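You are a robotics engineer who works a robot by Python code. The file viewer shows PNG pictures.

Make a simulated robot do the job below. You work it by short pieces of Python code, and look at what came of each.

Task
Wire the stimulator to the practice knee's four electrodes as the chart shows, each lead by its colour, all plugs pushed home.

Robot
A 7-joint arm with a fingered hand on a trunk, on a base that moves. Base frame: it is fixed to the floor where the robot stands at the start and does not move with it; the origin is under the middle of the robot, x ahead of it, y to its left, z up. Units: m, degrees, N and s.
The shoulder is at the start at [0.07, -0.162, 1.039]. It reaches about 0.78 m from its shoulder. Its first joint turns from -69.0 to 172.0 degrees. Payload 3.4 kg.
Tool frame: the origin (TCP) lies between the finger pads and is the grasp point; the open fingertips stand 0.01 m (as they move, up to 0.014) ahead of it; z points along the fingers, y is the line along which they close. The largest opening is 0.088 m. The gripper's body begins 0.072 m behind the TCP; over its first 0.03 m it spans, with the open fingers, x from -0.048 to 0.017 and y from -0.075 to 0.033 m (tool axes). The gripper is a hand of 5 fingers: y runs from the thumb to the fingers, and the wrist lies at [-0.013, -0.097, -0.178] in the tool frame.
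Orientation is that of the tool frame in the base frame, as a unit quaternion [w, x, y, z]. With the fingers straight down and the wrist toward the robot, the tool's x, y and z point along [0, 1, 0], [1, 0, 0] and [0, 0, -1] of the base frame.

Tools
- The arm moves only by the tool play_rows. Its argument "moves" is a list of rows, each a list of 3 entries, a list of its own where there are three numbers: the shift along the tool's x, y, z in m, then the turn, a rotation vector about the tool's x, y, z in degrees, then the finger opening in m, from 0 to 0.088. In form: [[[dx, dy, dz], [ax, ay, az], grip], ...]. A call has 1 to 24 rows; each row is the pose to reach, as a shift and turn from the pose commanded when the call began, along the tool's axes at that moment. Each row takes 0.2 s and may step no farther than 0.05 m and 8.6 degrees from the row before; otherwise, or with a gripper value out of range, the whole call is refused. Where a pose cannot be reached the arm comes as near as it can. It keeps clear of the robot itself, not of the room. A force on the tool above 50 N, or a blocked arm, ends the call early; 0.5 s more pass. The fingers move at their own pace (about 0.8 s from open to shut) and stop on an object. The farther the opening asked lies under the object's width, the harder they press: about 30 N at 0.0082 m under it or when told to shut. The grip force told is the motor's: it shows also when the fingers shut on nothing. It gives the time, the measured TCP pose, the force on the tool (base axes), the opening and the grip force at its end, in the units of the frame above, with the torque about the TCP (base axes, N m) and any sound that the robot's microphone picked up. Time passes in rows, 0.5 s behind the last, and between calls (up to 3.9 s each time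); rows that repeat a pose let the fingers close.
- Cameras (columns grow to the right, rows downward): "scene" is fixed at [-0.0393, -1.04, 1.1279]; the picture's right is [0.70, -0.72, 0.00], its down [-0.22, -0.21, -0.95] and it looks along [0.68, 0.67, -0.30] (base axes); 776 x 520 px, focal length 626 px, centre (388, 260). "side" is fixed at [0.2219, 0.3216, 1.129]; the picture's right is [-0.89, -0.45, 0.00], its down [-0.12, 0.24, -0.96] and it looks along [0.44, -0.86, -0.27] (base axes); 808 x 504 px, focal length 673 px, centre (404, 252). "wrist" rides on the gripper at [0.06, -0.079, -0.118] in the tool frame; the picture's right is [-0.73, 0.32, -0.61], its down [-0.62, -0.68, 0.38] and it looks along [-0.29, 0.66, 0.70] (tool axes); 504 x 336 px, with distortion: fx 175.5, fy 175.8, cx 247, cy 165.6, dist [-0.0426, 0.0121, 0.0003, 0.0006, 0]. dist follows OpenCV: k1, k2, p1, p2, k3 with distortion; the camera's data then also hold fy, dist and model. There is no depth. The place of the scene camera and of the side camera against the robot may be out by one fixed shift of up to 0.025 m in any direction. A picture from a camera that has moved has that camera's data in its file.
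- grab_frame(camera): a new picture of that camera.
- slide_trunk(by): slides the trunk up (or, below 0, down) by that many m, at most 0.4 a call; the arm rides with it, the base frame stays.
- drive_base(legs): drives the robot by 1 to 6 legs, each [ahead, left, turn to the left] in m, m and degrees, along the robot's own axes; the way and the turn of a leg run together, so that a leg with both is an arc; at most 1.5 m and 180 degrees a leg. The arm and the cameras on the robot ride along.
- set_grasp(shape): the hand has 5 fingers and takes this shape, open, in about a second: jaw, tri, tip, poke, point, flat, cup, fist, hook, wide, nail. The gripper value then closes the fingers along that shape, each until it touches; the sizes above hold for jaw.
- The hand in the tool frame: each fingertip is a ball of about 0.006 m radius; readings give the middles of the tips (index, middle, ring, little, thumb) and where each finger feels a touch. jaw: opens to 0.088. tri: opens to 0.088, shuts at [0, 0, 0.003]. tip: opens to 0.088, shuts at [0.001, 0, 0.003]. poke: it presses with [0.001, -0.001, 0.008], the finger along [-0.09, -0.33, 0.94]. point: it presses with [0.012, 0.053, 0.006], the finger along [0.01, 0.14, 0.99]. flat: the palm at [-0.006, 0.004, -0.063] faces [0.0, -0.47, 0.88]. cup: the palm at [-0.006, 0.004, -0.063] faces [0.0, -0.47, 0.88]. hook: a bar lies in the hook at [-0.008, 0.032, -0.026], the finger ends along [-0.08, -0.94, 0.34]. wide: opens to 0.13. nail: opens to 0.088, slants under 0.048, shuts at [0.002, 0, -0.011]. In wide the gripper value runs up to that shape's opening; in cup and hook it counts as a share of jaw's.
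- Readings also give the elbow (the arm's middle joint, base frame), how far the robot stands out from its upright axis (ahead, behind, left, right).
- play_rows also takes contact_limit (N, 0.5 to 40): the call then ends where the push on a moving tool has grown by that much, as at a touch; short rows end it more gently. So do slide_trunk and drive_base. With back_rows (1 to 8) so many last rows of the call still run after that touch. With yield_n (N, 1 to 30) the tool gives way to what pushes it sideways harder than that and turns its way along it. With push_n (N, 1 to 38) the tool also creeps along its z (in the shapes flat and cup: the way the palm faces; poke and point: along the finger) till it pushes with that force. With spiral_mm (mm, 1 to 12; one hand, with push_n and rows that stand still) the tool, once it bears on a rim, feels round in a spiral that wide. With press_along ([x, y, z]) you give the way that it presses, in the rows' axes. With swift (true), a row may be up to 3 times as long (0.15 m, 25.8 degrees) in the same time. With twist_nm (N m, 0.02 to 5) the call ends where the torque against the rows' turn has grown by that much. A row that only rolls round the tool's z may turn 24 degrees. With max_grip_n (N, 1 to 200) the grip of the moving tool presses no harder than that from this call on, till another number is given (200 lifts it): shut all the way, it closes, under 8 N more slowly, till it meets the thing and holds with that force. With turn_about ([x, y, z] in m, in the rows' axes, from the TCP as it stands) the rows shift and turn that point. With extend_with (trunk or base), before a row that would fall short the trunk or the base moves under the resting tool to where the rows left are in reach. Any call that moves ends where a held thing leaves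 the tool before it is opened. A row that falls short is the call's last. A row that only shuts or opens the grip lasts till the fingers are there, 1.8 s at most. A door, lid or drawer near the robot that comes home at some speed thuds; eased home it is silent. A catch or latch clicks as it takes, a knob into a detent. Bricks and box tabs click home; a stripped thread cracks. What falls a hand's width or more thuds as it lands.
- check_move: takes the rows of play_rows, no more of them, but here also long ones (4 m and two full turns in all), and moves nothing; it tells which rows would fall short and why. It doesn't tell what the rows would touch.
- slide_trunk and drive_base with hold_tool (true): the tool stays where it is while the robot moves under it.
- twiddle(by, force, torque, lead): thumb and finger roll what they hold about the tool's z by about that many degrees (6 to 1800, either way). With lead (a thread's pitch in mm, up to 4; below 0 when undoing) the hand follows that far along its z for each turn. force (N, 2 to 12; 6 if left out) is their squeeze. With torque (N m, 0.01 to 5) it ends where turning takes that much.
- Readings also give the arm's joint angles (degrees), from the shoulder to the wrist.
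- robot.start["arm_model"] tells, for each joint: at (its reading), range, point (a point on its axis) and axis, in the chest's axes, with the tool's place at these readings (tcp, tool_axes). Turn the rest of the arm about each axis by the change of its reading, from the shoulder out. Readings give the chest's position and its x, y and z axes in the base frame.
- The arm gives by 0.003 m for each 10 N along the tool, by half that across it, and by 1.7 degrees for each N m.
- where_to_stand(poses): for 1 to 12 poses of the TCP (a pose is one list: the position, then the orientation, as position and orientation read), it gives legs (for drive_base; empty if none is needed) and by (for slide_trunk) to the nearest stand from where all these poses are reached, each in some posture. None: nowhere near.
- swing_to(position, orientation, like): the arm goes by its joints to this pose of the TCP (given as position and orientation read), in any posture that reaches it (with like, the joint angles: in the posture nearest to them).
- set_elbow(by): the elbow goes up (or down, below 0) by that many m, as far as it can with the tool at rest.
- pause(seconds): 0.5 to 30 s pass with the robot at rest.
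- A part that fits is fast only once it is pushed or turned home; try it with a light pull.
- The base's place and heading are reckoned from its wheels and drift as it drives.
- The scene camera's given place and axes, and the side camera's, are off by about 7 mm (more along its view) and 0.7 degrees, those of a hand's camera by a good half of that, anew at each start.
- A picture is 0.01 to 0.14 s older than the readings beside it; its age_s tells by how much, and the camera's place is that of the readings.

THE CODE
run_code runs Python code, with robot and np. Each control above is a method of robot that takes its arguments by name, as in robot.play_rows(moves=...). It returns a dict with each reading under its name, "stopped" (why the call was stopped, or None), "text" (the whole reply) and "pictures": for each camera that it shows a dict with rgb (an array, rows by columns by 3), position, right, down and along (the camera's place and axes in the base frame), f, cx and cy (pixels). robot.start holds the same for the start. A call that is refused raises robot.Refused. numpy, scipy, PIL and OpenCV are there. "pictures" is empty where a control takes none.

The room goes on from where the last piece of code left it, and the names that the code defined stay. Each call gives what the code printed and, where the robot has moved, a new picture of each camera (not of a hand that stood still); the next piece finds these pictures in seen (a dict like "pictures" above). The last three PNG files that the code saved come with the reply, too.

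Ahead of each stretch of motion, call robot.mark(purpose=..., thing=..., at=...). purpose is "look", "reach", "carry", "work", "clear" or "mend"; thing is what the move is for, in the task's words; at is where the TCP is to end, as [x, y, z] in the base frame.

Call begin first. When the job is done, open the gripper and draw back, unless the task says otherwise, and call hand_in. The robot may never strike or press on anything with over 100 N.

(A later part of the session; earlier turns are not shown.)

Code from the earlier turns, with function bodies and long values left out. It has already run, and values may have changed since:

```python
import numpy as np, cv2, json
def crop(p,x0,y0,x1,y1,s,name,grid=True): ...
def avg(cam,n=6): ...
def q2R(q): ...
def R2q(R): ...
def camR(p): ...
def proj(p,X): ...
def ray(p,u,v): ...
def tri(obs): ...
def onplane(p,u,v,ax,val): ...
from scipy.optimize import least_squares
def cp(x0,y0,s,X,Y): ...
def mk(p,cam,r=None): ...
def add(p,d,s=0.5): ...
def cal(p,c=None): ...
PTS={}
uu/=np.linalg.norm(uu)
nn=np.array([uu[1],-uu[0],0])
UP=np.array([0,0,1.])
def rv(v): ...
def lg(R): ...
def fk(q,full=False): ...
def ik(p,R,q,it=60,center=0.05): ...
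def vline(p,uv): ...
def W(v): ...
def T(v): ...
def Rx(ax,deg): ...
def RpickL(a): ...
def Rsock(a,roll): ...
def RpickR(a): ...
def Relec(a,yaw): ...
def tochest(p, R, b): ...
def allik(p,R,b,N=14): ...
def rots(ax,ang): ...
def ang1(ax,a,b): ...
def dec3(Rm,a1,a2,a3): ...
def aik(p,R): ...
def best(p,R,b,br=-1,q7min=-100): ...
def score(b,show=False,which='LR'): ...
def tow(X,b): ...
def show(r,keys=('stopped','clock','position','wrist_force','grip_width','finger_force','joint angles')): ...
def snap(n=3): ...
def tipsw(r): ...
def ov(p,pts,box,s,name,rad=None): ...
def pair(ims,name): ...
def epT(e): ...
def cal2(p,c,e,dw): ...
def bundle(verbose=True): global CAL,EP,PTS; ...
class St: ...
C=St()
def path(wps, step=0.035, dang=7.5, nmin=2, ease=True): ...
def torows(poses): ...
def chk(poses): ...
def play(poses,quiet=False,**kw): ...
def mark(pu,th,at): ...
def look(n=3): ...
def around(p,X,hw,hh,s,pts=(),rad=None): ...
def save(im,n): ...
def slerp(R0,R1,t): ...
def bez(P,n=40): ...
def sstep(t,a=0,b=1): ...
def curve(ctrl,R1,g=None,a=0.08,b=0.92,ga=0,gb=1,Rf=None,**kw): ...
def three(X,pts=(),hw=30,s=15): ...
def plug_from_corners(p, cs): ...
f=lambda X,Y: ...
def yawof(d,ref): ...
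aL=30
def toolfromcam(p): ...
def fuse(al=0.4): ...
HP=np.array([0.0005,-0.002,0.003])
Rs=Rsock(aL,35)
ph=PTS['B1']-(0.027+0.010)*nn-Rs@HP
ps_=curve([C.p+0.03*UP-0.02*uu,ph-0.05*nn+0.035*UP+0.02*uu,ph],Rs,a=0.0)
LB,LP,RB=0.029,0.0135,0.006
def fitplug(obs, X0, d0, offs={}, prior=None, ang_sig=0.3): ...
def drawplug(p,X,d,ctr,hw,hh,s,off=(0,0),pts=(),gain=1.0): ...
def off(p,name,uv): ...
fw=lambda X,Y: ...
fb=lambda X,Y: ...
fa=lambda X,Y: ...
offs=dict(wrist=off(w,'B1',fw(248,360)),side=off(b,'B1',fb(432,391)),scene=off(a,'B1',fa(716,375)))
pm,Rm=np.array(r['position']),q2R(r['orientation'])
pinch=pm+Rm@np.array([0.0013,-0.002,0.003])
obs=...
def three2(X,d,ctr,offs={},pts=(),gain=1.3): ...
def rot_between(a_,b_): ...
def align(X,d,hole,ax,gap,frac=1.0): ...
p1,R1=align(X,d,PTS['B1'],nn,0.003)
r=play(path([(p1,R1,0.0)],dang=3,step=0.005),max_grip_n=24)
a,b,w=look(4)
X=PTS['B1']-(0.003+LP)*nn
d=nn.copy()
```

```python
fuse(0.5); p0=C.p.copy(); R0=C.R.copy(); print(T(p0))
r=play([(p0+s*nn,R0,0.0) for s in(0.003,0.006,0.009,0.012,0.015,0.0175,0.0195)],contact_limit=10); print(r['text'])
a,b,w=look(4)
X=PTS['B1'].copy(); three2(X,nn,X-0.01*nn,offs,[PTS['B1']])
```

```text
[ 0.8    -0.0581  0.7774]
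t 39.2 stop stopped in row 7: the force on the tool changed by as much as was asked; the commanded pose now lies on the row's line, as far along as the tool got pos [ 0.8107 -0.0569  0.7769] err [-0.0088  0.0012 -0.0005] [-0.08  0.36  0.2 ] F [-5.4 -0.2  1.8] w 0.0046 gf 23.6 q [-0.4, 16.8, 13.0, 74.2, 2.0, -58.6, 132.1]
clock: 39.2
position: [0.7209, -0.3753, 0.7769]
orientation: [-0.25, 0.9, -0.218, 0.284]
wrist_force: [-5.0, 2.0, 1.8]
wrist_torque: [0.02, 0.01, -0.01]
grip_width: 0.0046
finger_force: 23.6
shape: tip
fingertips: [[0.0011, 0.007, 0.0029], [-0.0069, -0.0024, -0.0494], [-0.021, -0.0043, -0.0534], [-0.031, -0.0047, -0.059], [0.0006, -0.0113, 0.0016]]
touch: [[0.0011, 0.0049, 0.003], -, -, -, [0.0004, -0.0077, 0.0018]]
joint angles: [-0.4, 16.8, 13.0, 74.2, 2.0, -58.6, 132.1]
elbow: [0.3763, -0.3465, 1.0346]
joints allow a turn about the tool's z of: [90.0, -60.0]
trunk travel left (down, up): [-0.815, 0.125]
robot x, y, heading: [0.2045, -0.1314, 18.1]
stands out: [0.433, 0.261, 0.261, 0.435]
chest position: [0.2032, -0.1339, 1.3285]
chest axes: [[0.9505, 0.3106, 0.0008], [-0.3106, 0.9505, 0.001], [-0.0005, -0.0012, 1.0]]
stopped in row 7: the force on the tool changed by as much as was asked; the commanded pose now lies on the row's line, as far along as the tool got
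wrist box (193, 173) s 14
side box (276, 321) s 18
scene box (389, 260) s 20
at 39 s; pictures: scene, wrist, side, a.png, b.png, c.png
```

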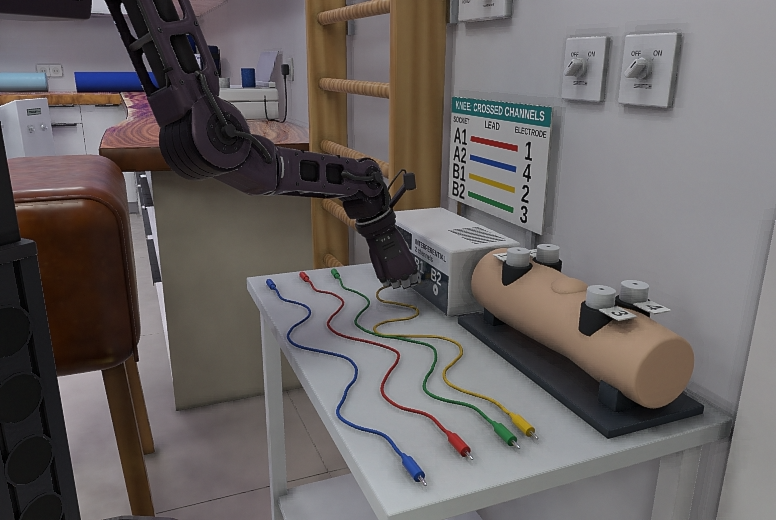

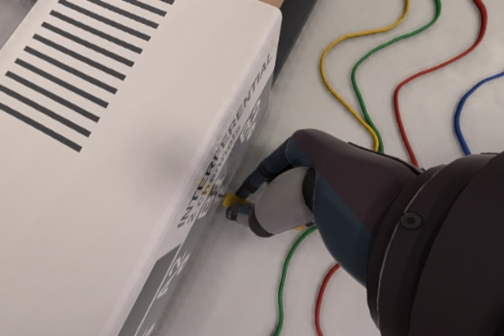

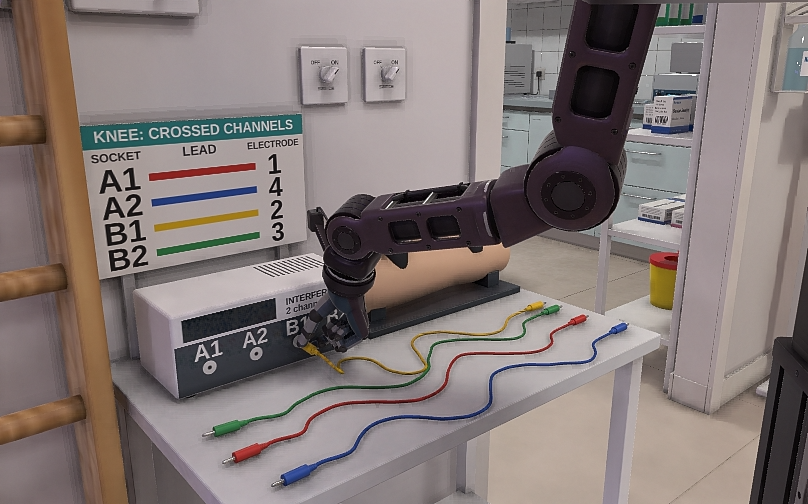

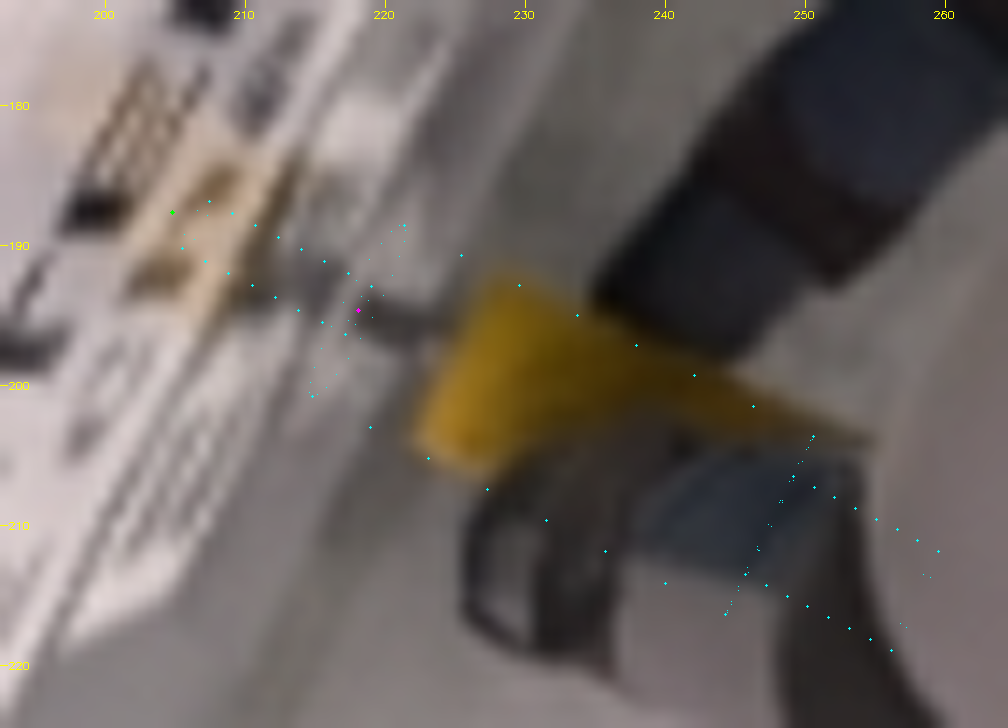

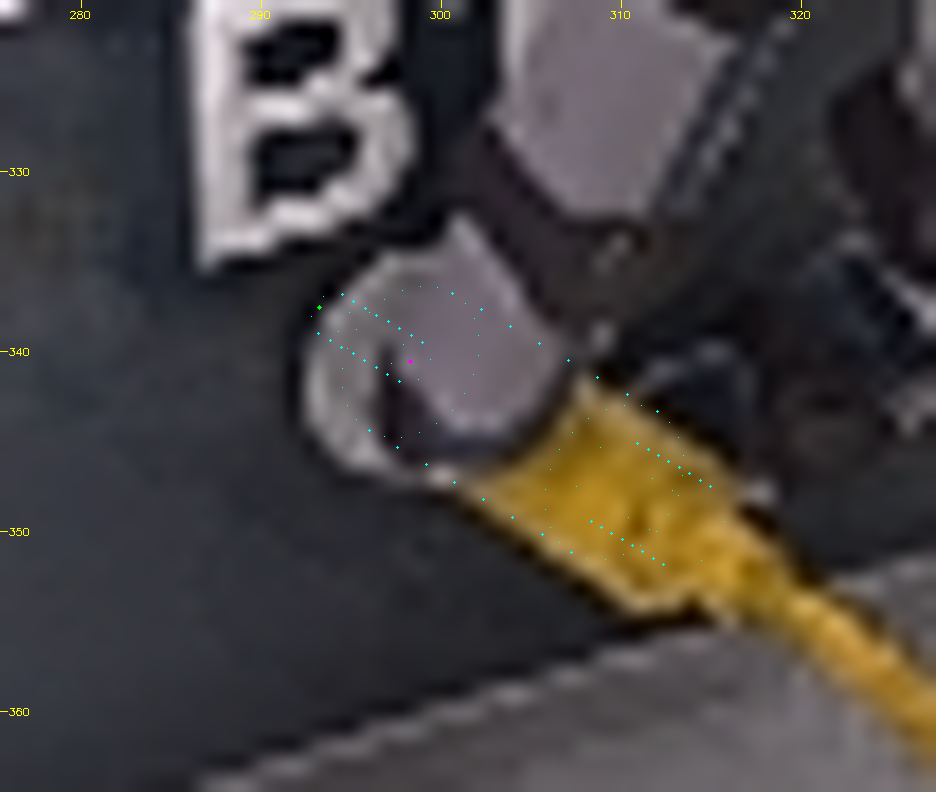

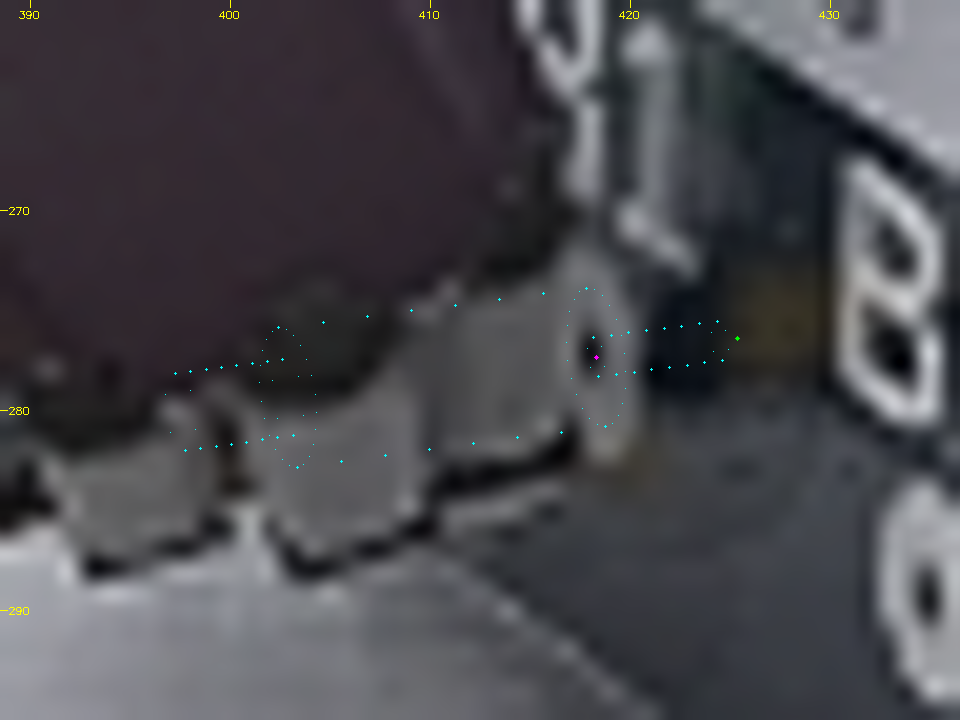

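```python
# keep lateral command as it was; only the depth is re-based
C.p=p0+((C.p-p0)@nn+0.0015)*nn; C.R=R0
p1=C.p.copy()
r=play([(p1+s*nn,R0,0.0) for s in np.arange(0.0015,0.0125,0.0015)],contact_limit=12); print(r['text'])
a,b,w=look(4)
three2(X,nn,X-0.01*nn,offs,[PTS['B1']])
```

```text
t 41.1 stop stopped in row 7: the force on the tool changed by as much as was asked; the commanded pose now lies on the row's line, as far along as the tool got pos [ 0.8112 -0.0566  0.777 ] err [-0.0131  0.0014 -0.0004] [-0.16  0.38  0.07] F [-6.5 -0.5  2. ] w 0.0045 gf 24.0 q [-0.2, 16.7, 13.1, 73.9, 1.9, -58.7, 131.9]
clock: 41.1
position: [0.7214, -0.3752, 0.777]
orientation: [-0.249, 0.9, -0.219, 0.284]
wrist_force: [-6.2, 2.1, 2.0]
wrist_torque: [0.01, -0.02, -0.03]
grip_width: 0.0045
finger_force: 24.0
shape: tip
fingertips: [[0.0011, 0.007, 0.0029], [-0.0069, -0.0024, -0.0494], [-0.021, -0.0043, -0.0534], [-0.031, -0.0047, -0.059], [0.0006, -0.0113, 0.0016]]
touch: [[0.0018, 0.0052, 0.0031], -, -, -, [0.0005, -0.0068, 0.003]]
joint angles: [-0.2, 16.7, 13.1, 73.9, 1.9, -58.7, 131.9]
elbow: [0.3776, -0.3468, 1.0357]
joints allow a turn about the tool's z of: [90.0, -60.0]
trunk travel left (down, up): [-0.815, 0.125]
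robot x, y, heading: [0.2045, -0.1314, 18.1]
stands out: [0.433, 0.261, 0.261, 0.435]
chest position: [0.2018, -0.1337, 1.3283]
chest axes: [[0.9506, 0.3105, 0.0013], [-0.3105, 0.9506, 0.0006], [-0.0011, -0.001, 1.0]]
stopped in row 7: the force on the tool changed by as much as was asked; the commanded pose now lies on the row's line, as far along as the tool got
wrist box (193, 174) s 14
side box (276, 321) s 18
scene box (389, 260) s 20
at 41 s; pictures: scene, wrist, side, a.png, b.png, c.png
```

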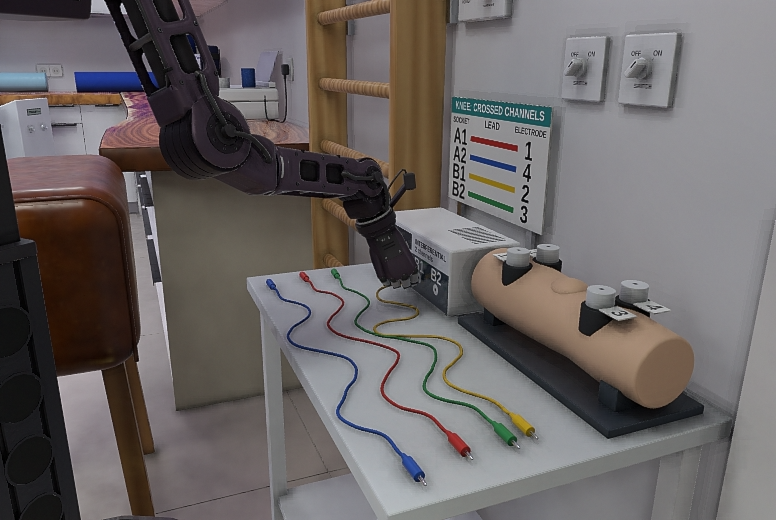

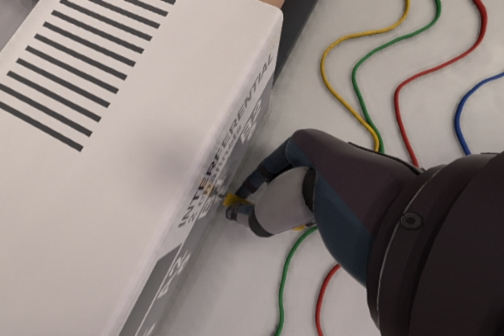

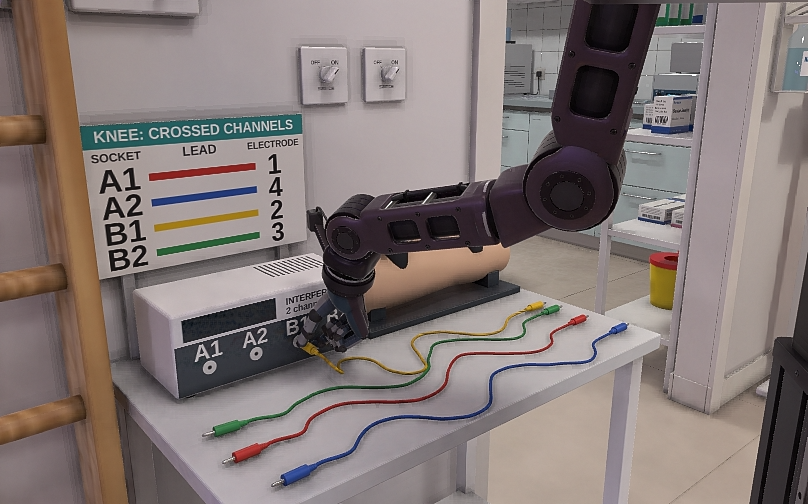

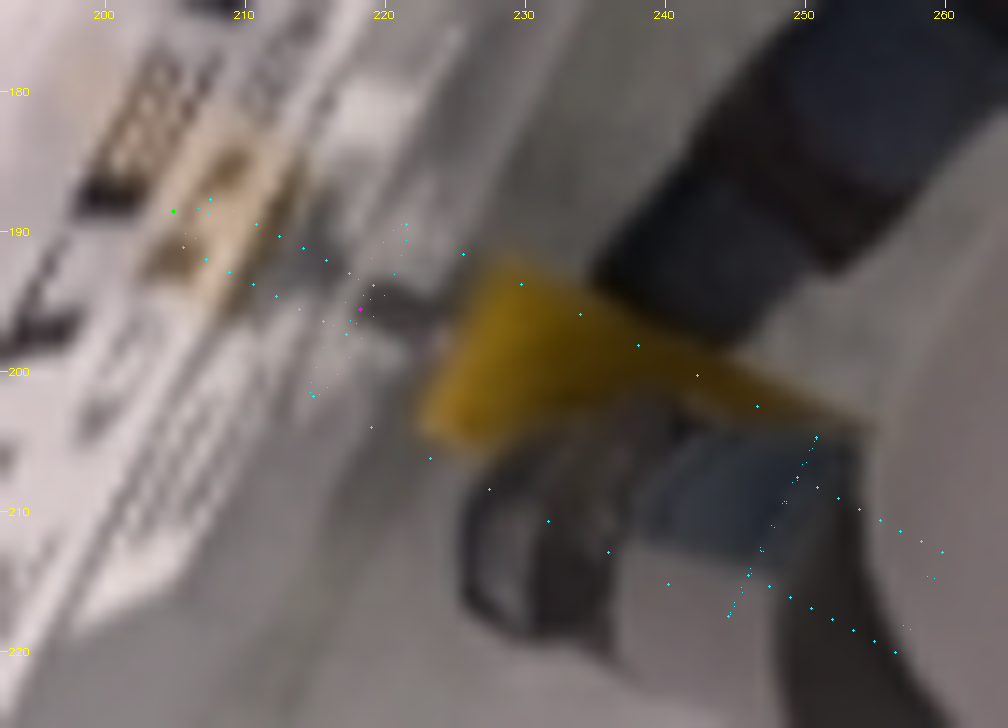

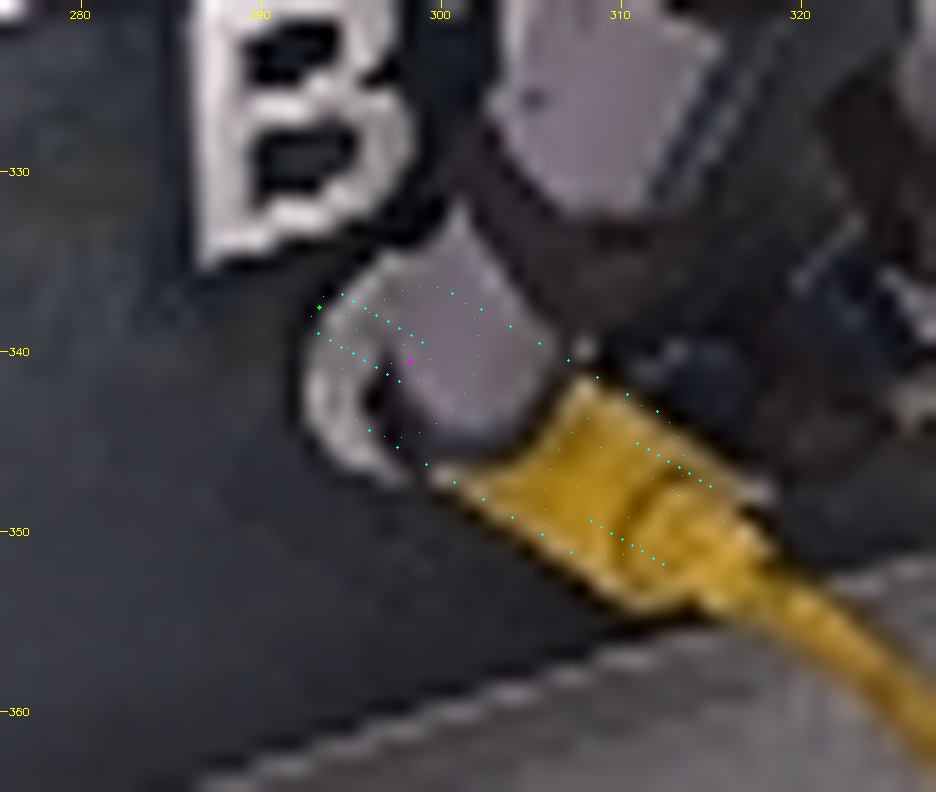

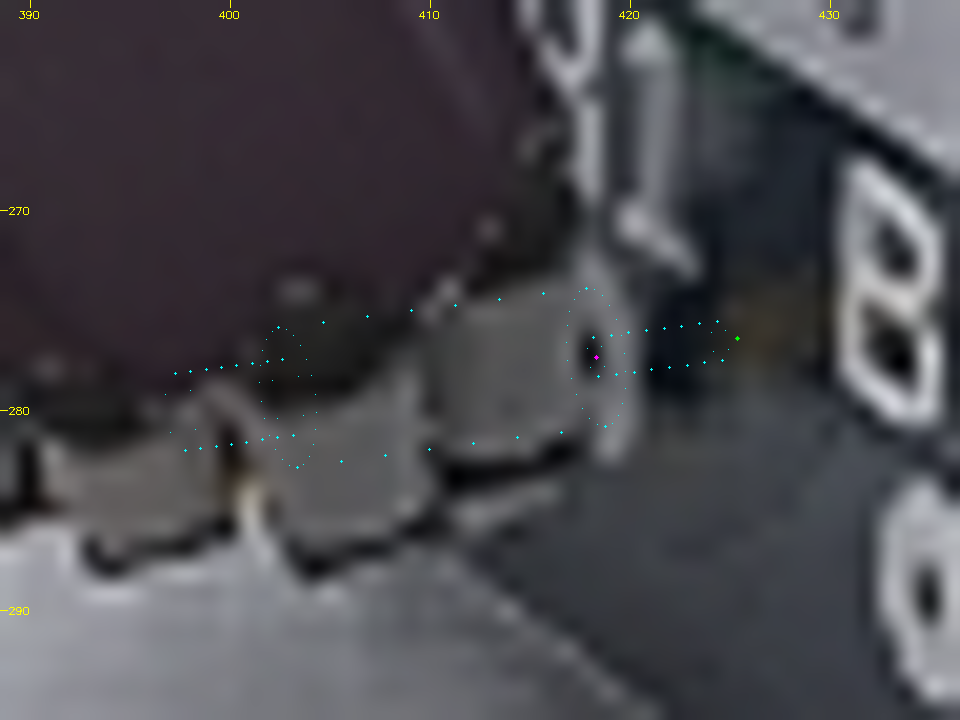

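```python
save(drawplug(w,None,None,X-0.012*nn,28,22,18,gain=1.5),'a.png'); save(drawplug(b,None,None,X-0.02*nn,20,16,24,gain=1.2),'b.png')
save(drawplug(w,None,None,X,70,75,7,pts=[PTS[k] for k in('A2','B1','B2')],gain=1.1),'c.png')
```

```text
wrist box (203, 180) s 18
side box (286, 329) s 24
wrist box (149, 120) s 7
at 41 s; pictures: a.png, b.png, c.png
```

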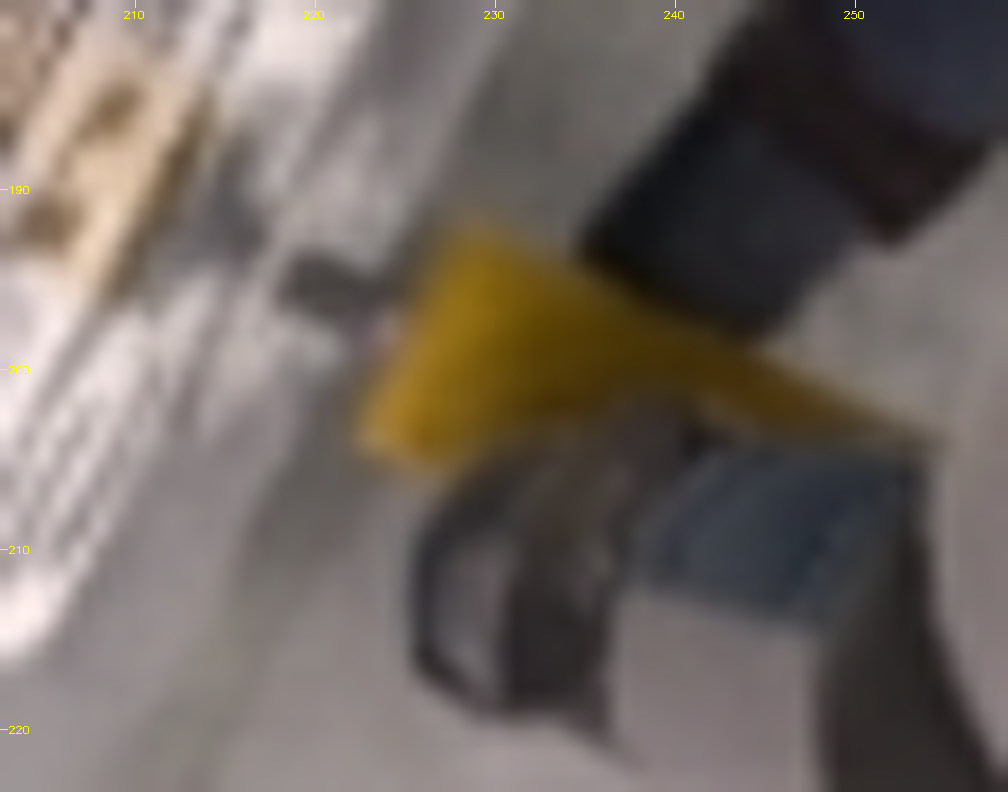

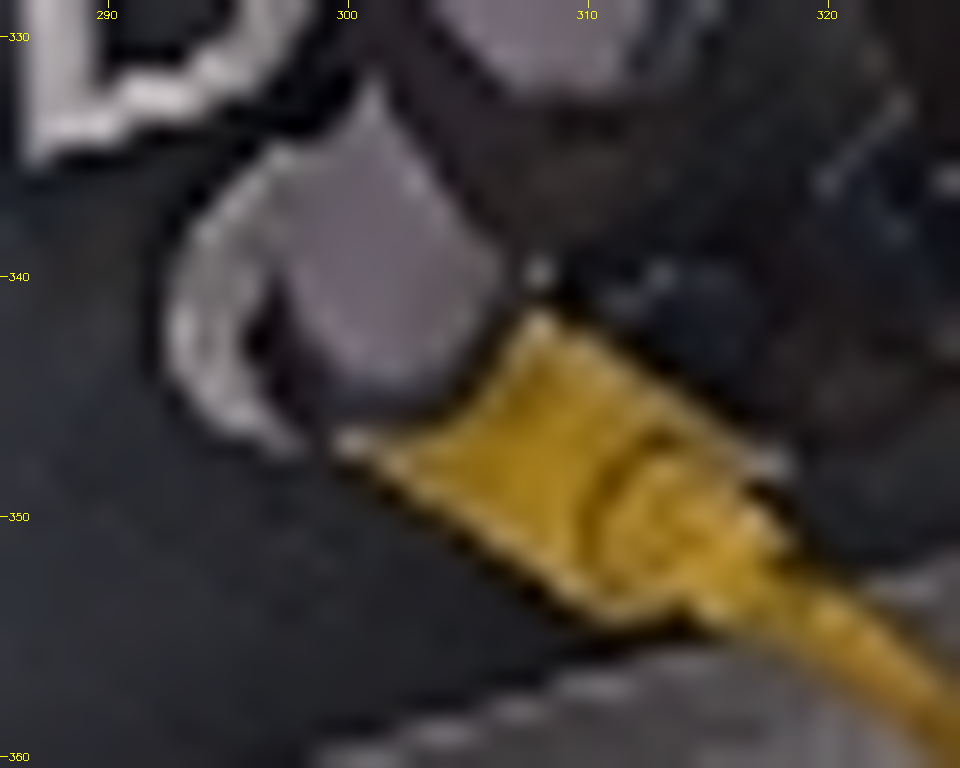

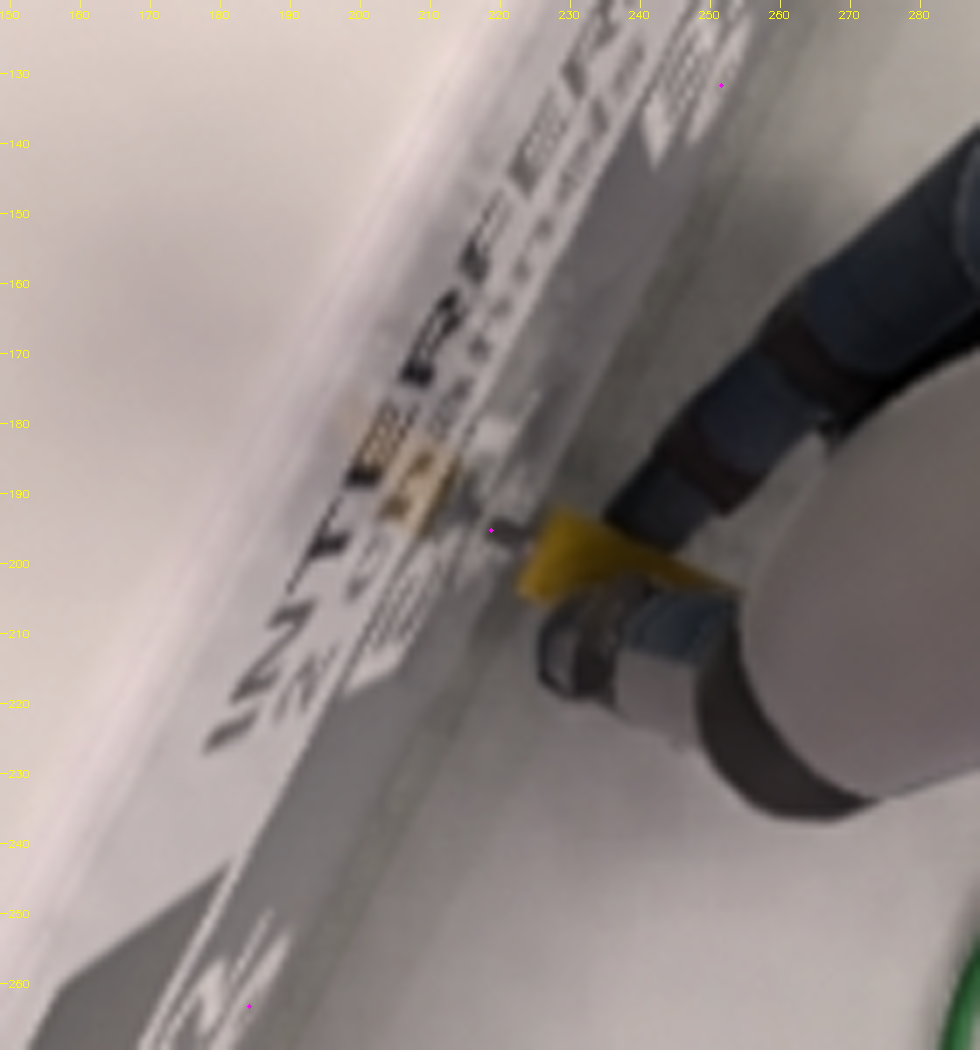

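```python
fw=lambda X,Y:cp(203,180,18,X,Y); fb=lambda X,Y:cp(286,329,24,X,Y)
offs2=dict(offs); offs2['wrist']=np.array([0.2,-0.8])
obs=[(w,0,fw(412,333),0.4),(w,'edge',fw(560,255),0.3),(w,'edge',fw(930,432),0.3),(b,-LB,fb(665,530),0.5),(b,'edge',fb(400,485),0.3),(b,'edge',fb(580,610),0.3),(b,'edge',fb(560,325),0.3),(b,'edge',fb(700,415),0.3)]
X1,d1=fitplug(obs,PTS['B1']-0.007*nn,nn,offs2,prior=(PTS['B1'],0.0003))
print(T(X1-PTS['B1']),T(d1))
pm,Rm=np.array(r['position']),q2R(r['orientation']); print('pinch',T(pm+Rm@np.array([0.001,-0.0012,0.0027])-PTS['B1']))
three2(X1,d1,X1-0.005*nn,offs2,[PTS['B1']])
```

```text
res [ 0.5 -0.7  0.4 -0.2 -0.4 -0.3  0.2  0.5  0.4  0.6 -0.1 -0.3 -0.1] sig [0.0003 0.0002 0.0002 0.0105 0.0149]
[-0.0066 -0.0001 -0.0005] [0.9966 0.0329 0.075 ]
pinch [-0.018  -0.0002  0.0012]
wrist box (194, 175) s 14
side box (277, 321) s 18
scene box (388, 260) s 20
at 41 s; pictures: a.png, b.png, c.png
```

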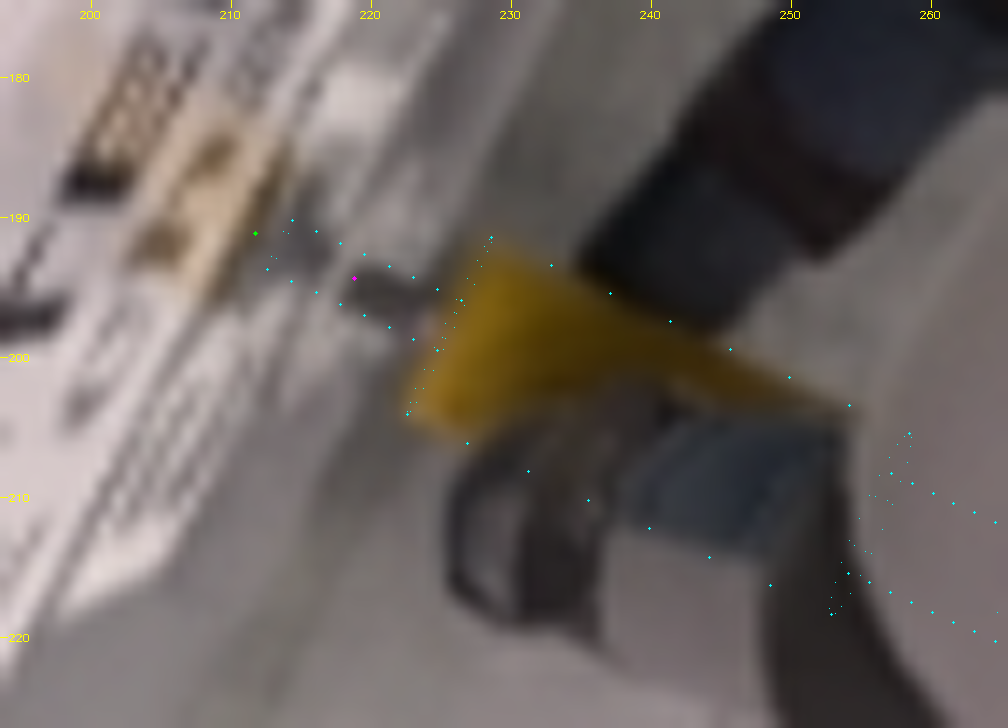

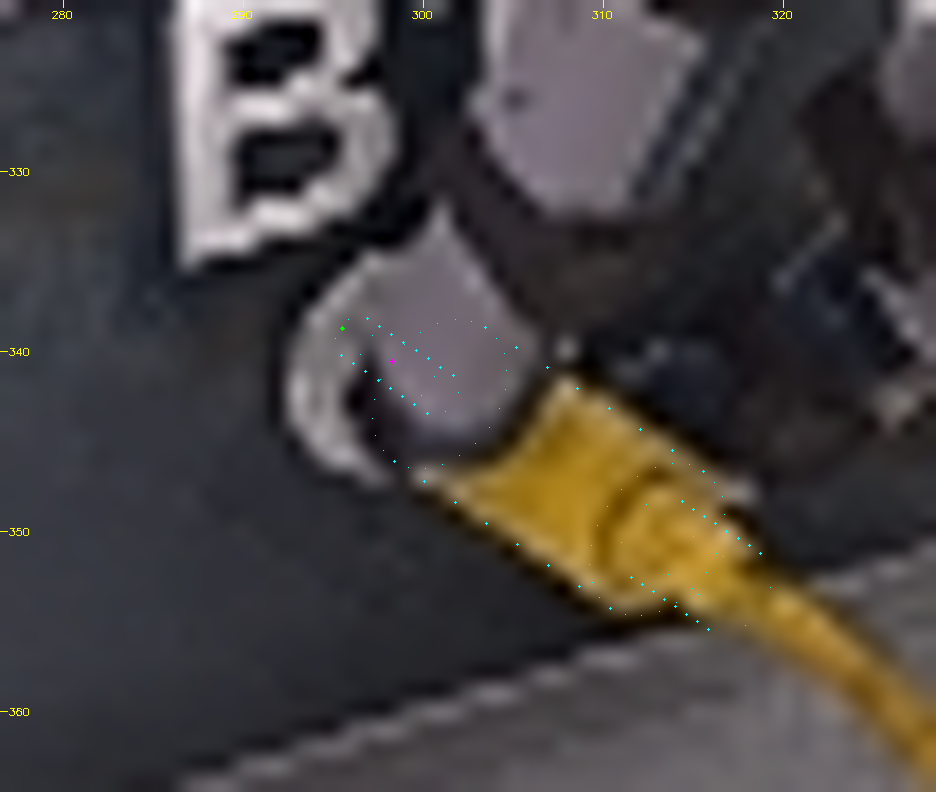

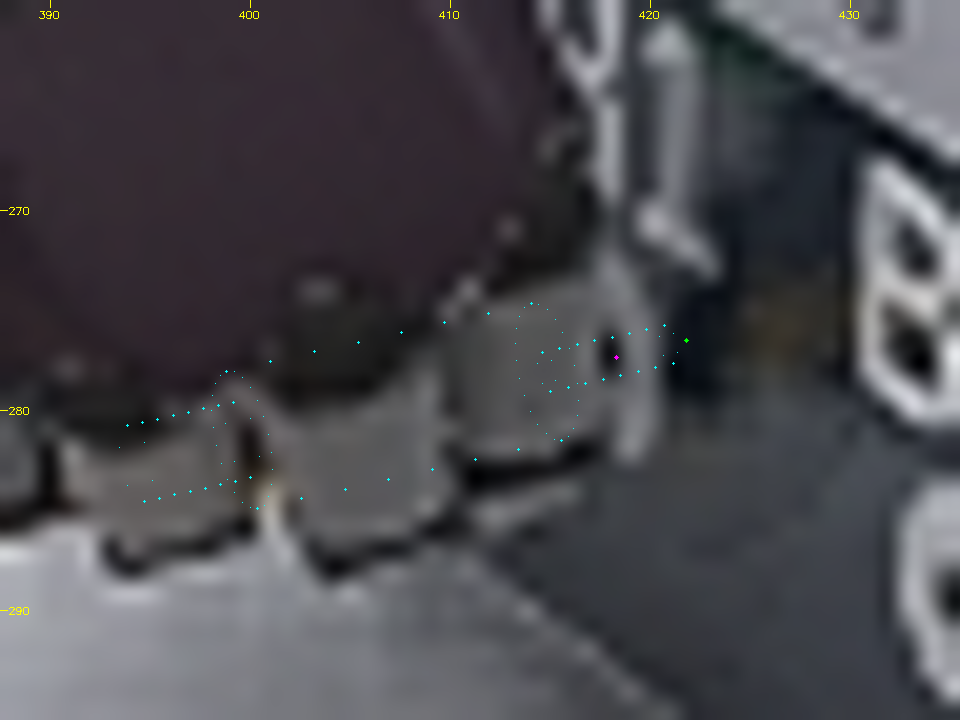

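```python
Rc=rot_between(d1,nn); H=PTS['B1']
p2=H+Rc@(C.p-H); R2=Rc@C.R; print(T(p2-C.p))
r=play([((C.p+p2)/2-0.001*nn,slerp(C.R,R2,0.5),0.0),(p2-0.001*nn,R2,0.0),(p2-0.001*nn,R2,0.0),(p2-0.001*nn,R2,0.0)]); 
r=play([(p2+s*nn,R2,0.0) for s in np.arange(0.001,0.0135,0.0015)],contact_limit=12); print(r['text'])
a,b,w=look(4)
three2(X,nn,X-0.01*nn,offs,[PTS['B1']])
```

```text
[0.0001 0.0007 0.0015]
t 41.9 stop None pos [ 0.8105 -0.0567  0.7787] err [ 0.0002 -0.0007  0.0002] [ 0.22 -0.37  0.32] F [-3.8  0.1  0.2] w 0.0046 gf 23.7 q [1.6, 17.0, 13.7, 73.6, 3.9, -63.8, 131.2]
t 44.5 stop stopped in row 9: the force on the tool changed by as much as was asked; the commanded pose now lies on the row's line, as far along as the tool got pos [ 0.817  -0.0564  0.7784] err [-0.0073 -0.0004 -0.0001] [ 0.24 -0.02  0.47] F [-7.6  0.3  2.6] w 0.0049 gf 23.9 q [3.2, 17.6, 13.8, 71.2, 4.5, -63.3, 130.2]
clock: 44.5
position: [0.7269, -0.3773, 0.7784]
orientation: [-0.253, 0.902, -0.243, 0.253]
wrist_force: [-6.9, 3.3, 2.6]
wrist_torque: [0.01, -0.02, 0.07]
grip_width: 0.0049
finger_force: 23.9
shape: tip
fingertips: [[0.0011, 0.007, 0.0029], [-0.0069, -0.0024, -0.0494], [-0.021, -0.0043, -0.0534], [-0.031, -0.0047, -0.059], [0.0017, -0.0117, 0.002]]
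touch: [[0.0011, 0.0062, 0.0033], -, -, -, [0.0023, -0.0074, 0.0011]]
joint angles: [3.2, 17.6, 13.8, 71.2, 4.5, -63.3, 130.2]
elbow: [0.3921, -0.3458, 1.0358]
joints allow a turn about the tool's z of: [80.0, -70.0]
trunk travel left (down, up): [-0.815, 0.125]
robot x, y, heading: [0.2045, -0.1314, 18.1]
stands out: [0.44, 0.261, 0.261, 0.439]
chest position: [0.2038, -0.134, 1.3292]
chest axes: [[0.9506, 0.3105, 0.0012], [-0.3105, 0.9506, 0.0005], [-0.0009, -0.0009, 1.0]]
heard: snap
stopped in row 9: the force on the tool changed by as much as was asked; the commanded pose now lies on the row's line, as far along as the tool got
wrist box (200, 177) s 14
side box (276, 321) s 18
scene box (389, 260) s 20
at 44 s; pictures: scene, wrist, side, a.png, b.png, c.png
```

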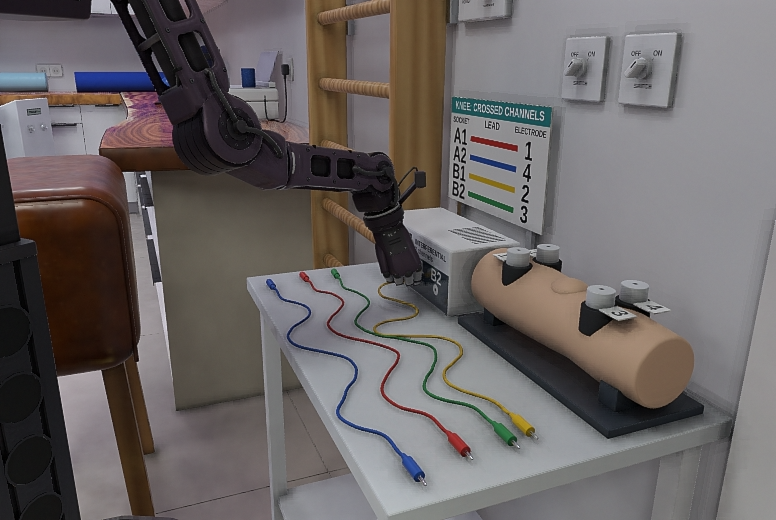

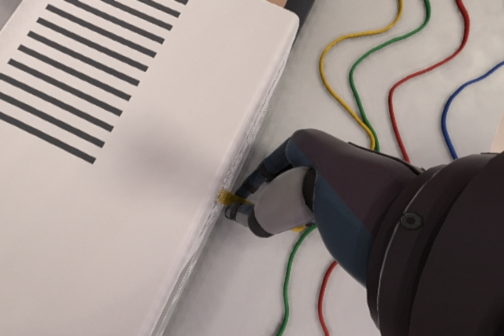

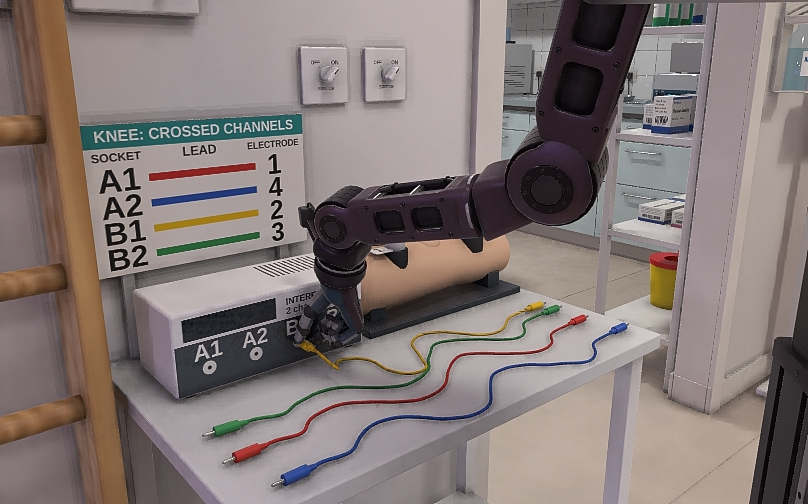

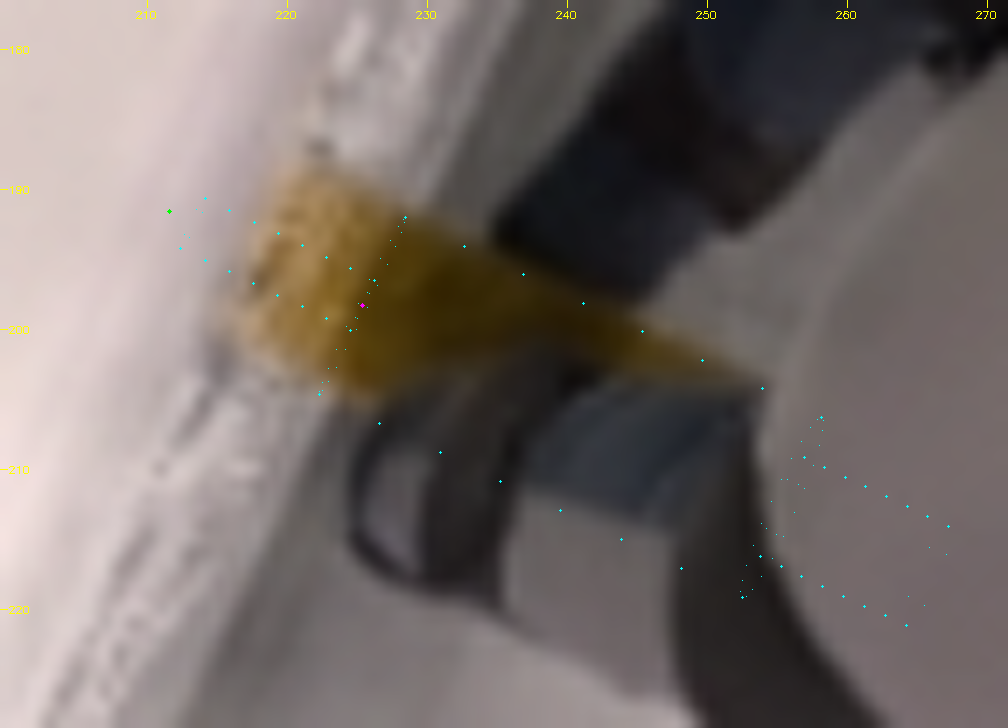

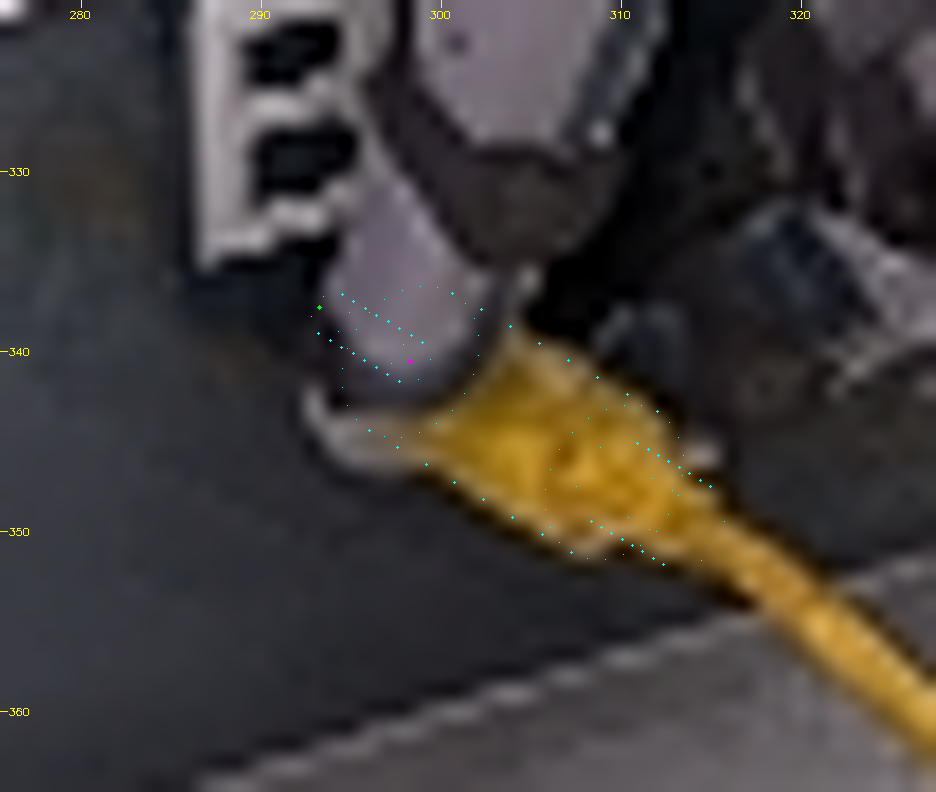

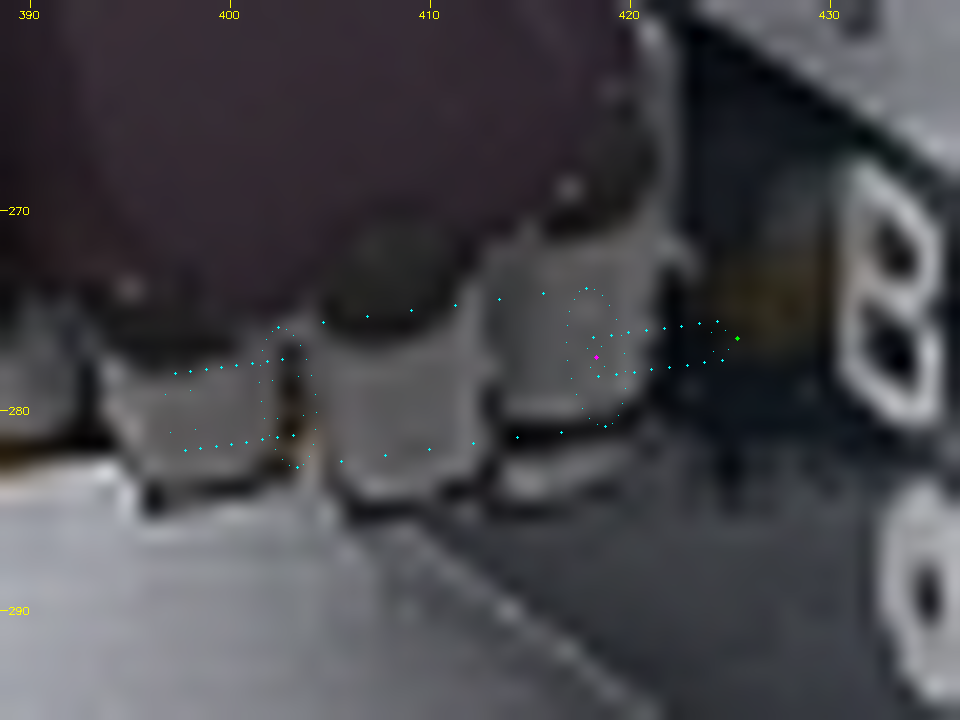

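```python
p0=C.p.copy(); R0=C.R.copy()
r=play([(p0-s*nn,R0,0.0) for s in(0.0025,0.005,0.0058,0.0058,0.0058)]); print(r.get('heard'),r['text'][-200:])
a,b,w=look(4)
save(drawplug(b,X,nn,X-0.02*nn,20,16,24,offs['side'],gain=1.2),'a.png')
save(drawplug(b,None,None,PTS['gLc'],36,24,14),'b.png')
```

```text
t 45.5 stop None pos [ 0.8151 -0.0549  0.7787] err [0.0039 0.0014 0.0003] [-0.13 -0.39 -0.57] F [ 1.5 -0.3 -1.9] w 0.0046 gf 24.1 q [2.3, 16.9, 13.9, 72.8, 3.3, -63.6, 131.2]
None ading: [0.2045, -0.1314, 18.1]
stands out: [0.44, 0.261, 0.261, 0.437]
chest position: [0.2056, -0.1348, 1.33]
chest axes: [[0.9506, 0.3105, -0.0004], [-0.3105, 0.9506, 0.0021], [0.001, -0.0018, 1.0]]
side box (286, 329) s 24
side box (186, 403) s 14
at 46 s; pictures: scene, wrist, side, a.png, b.png
```

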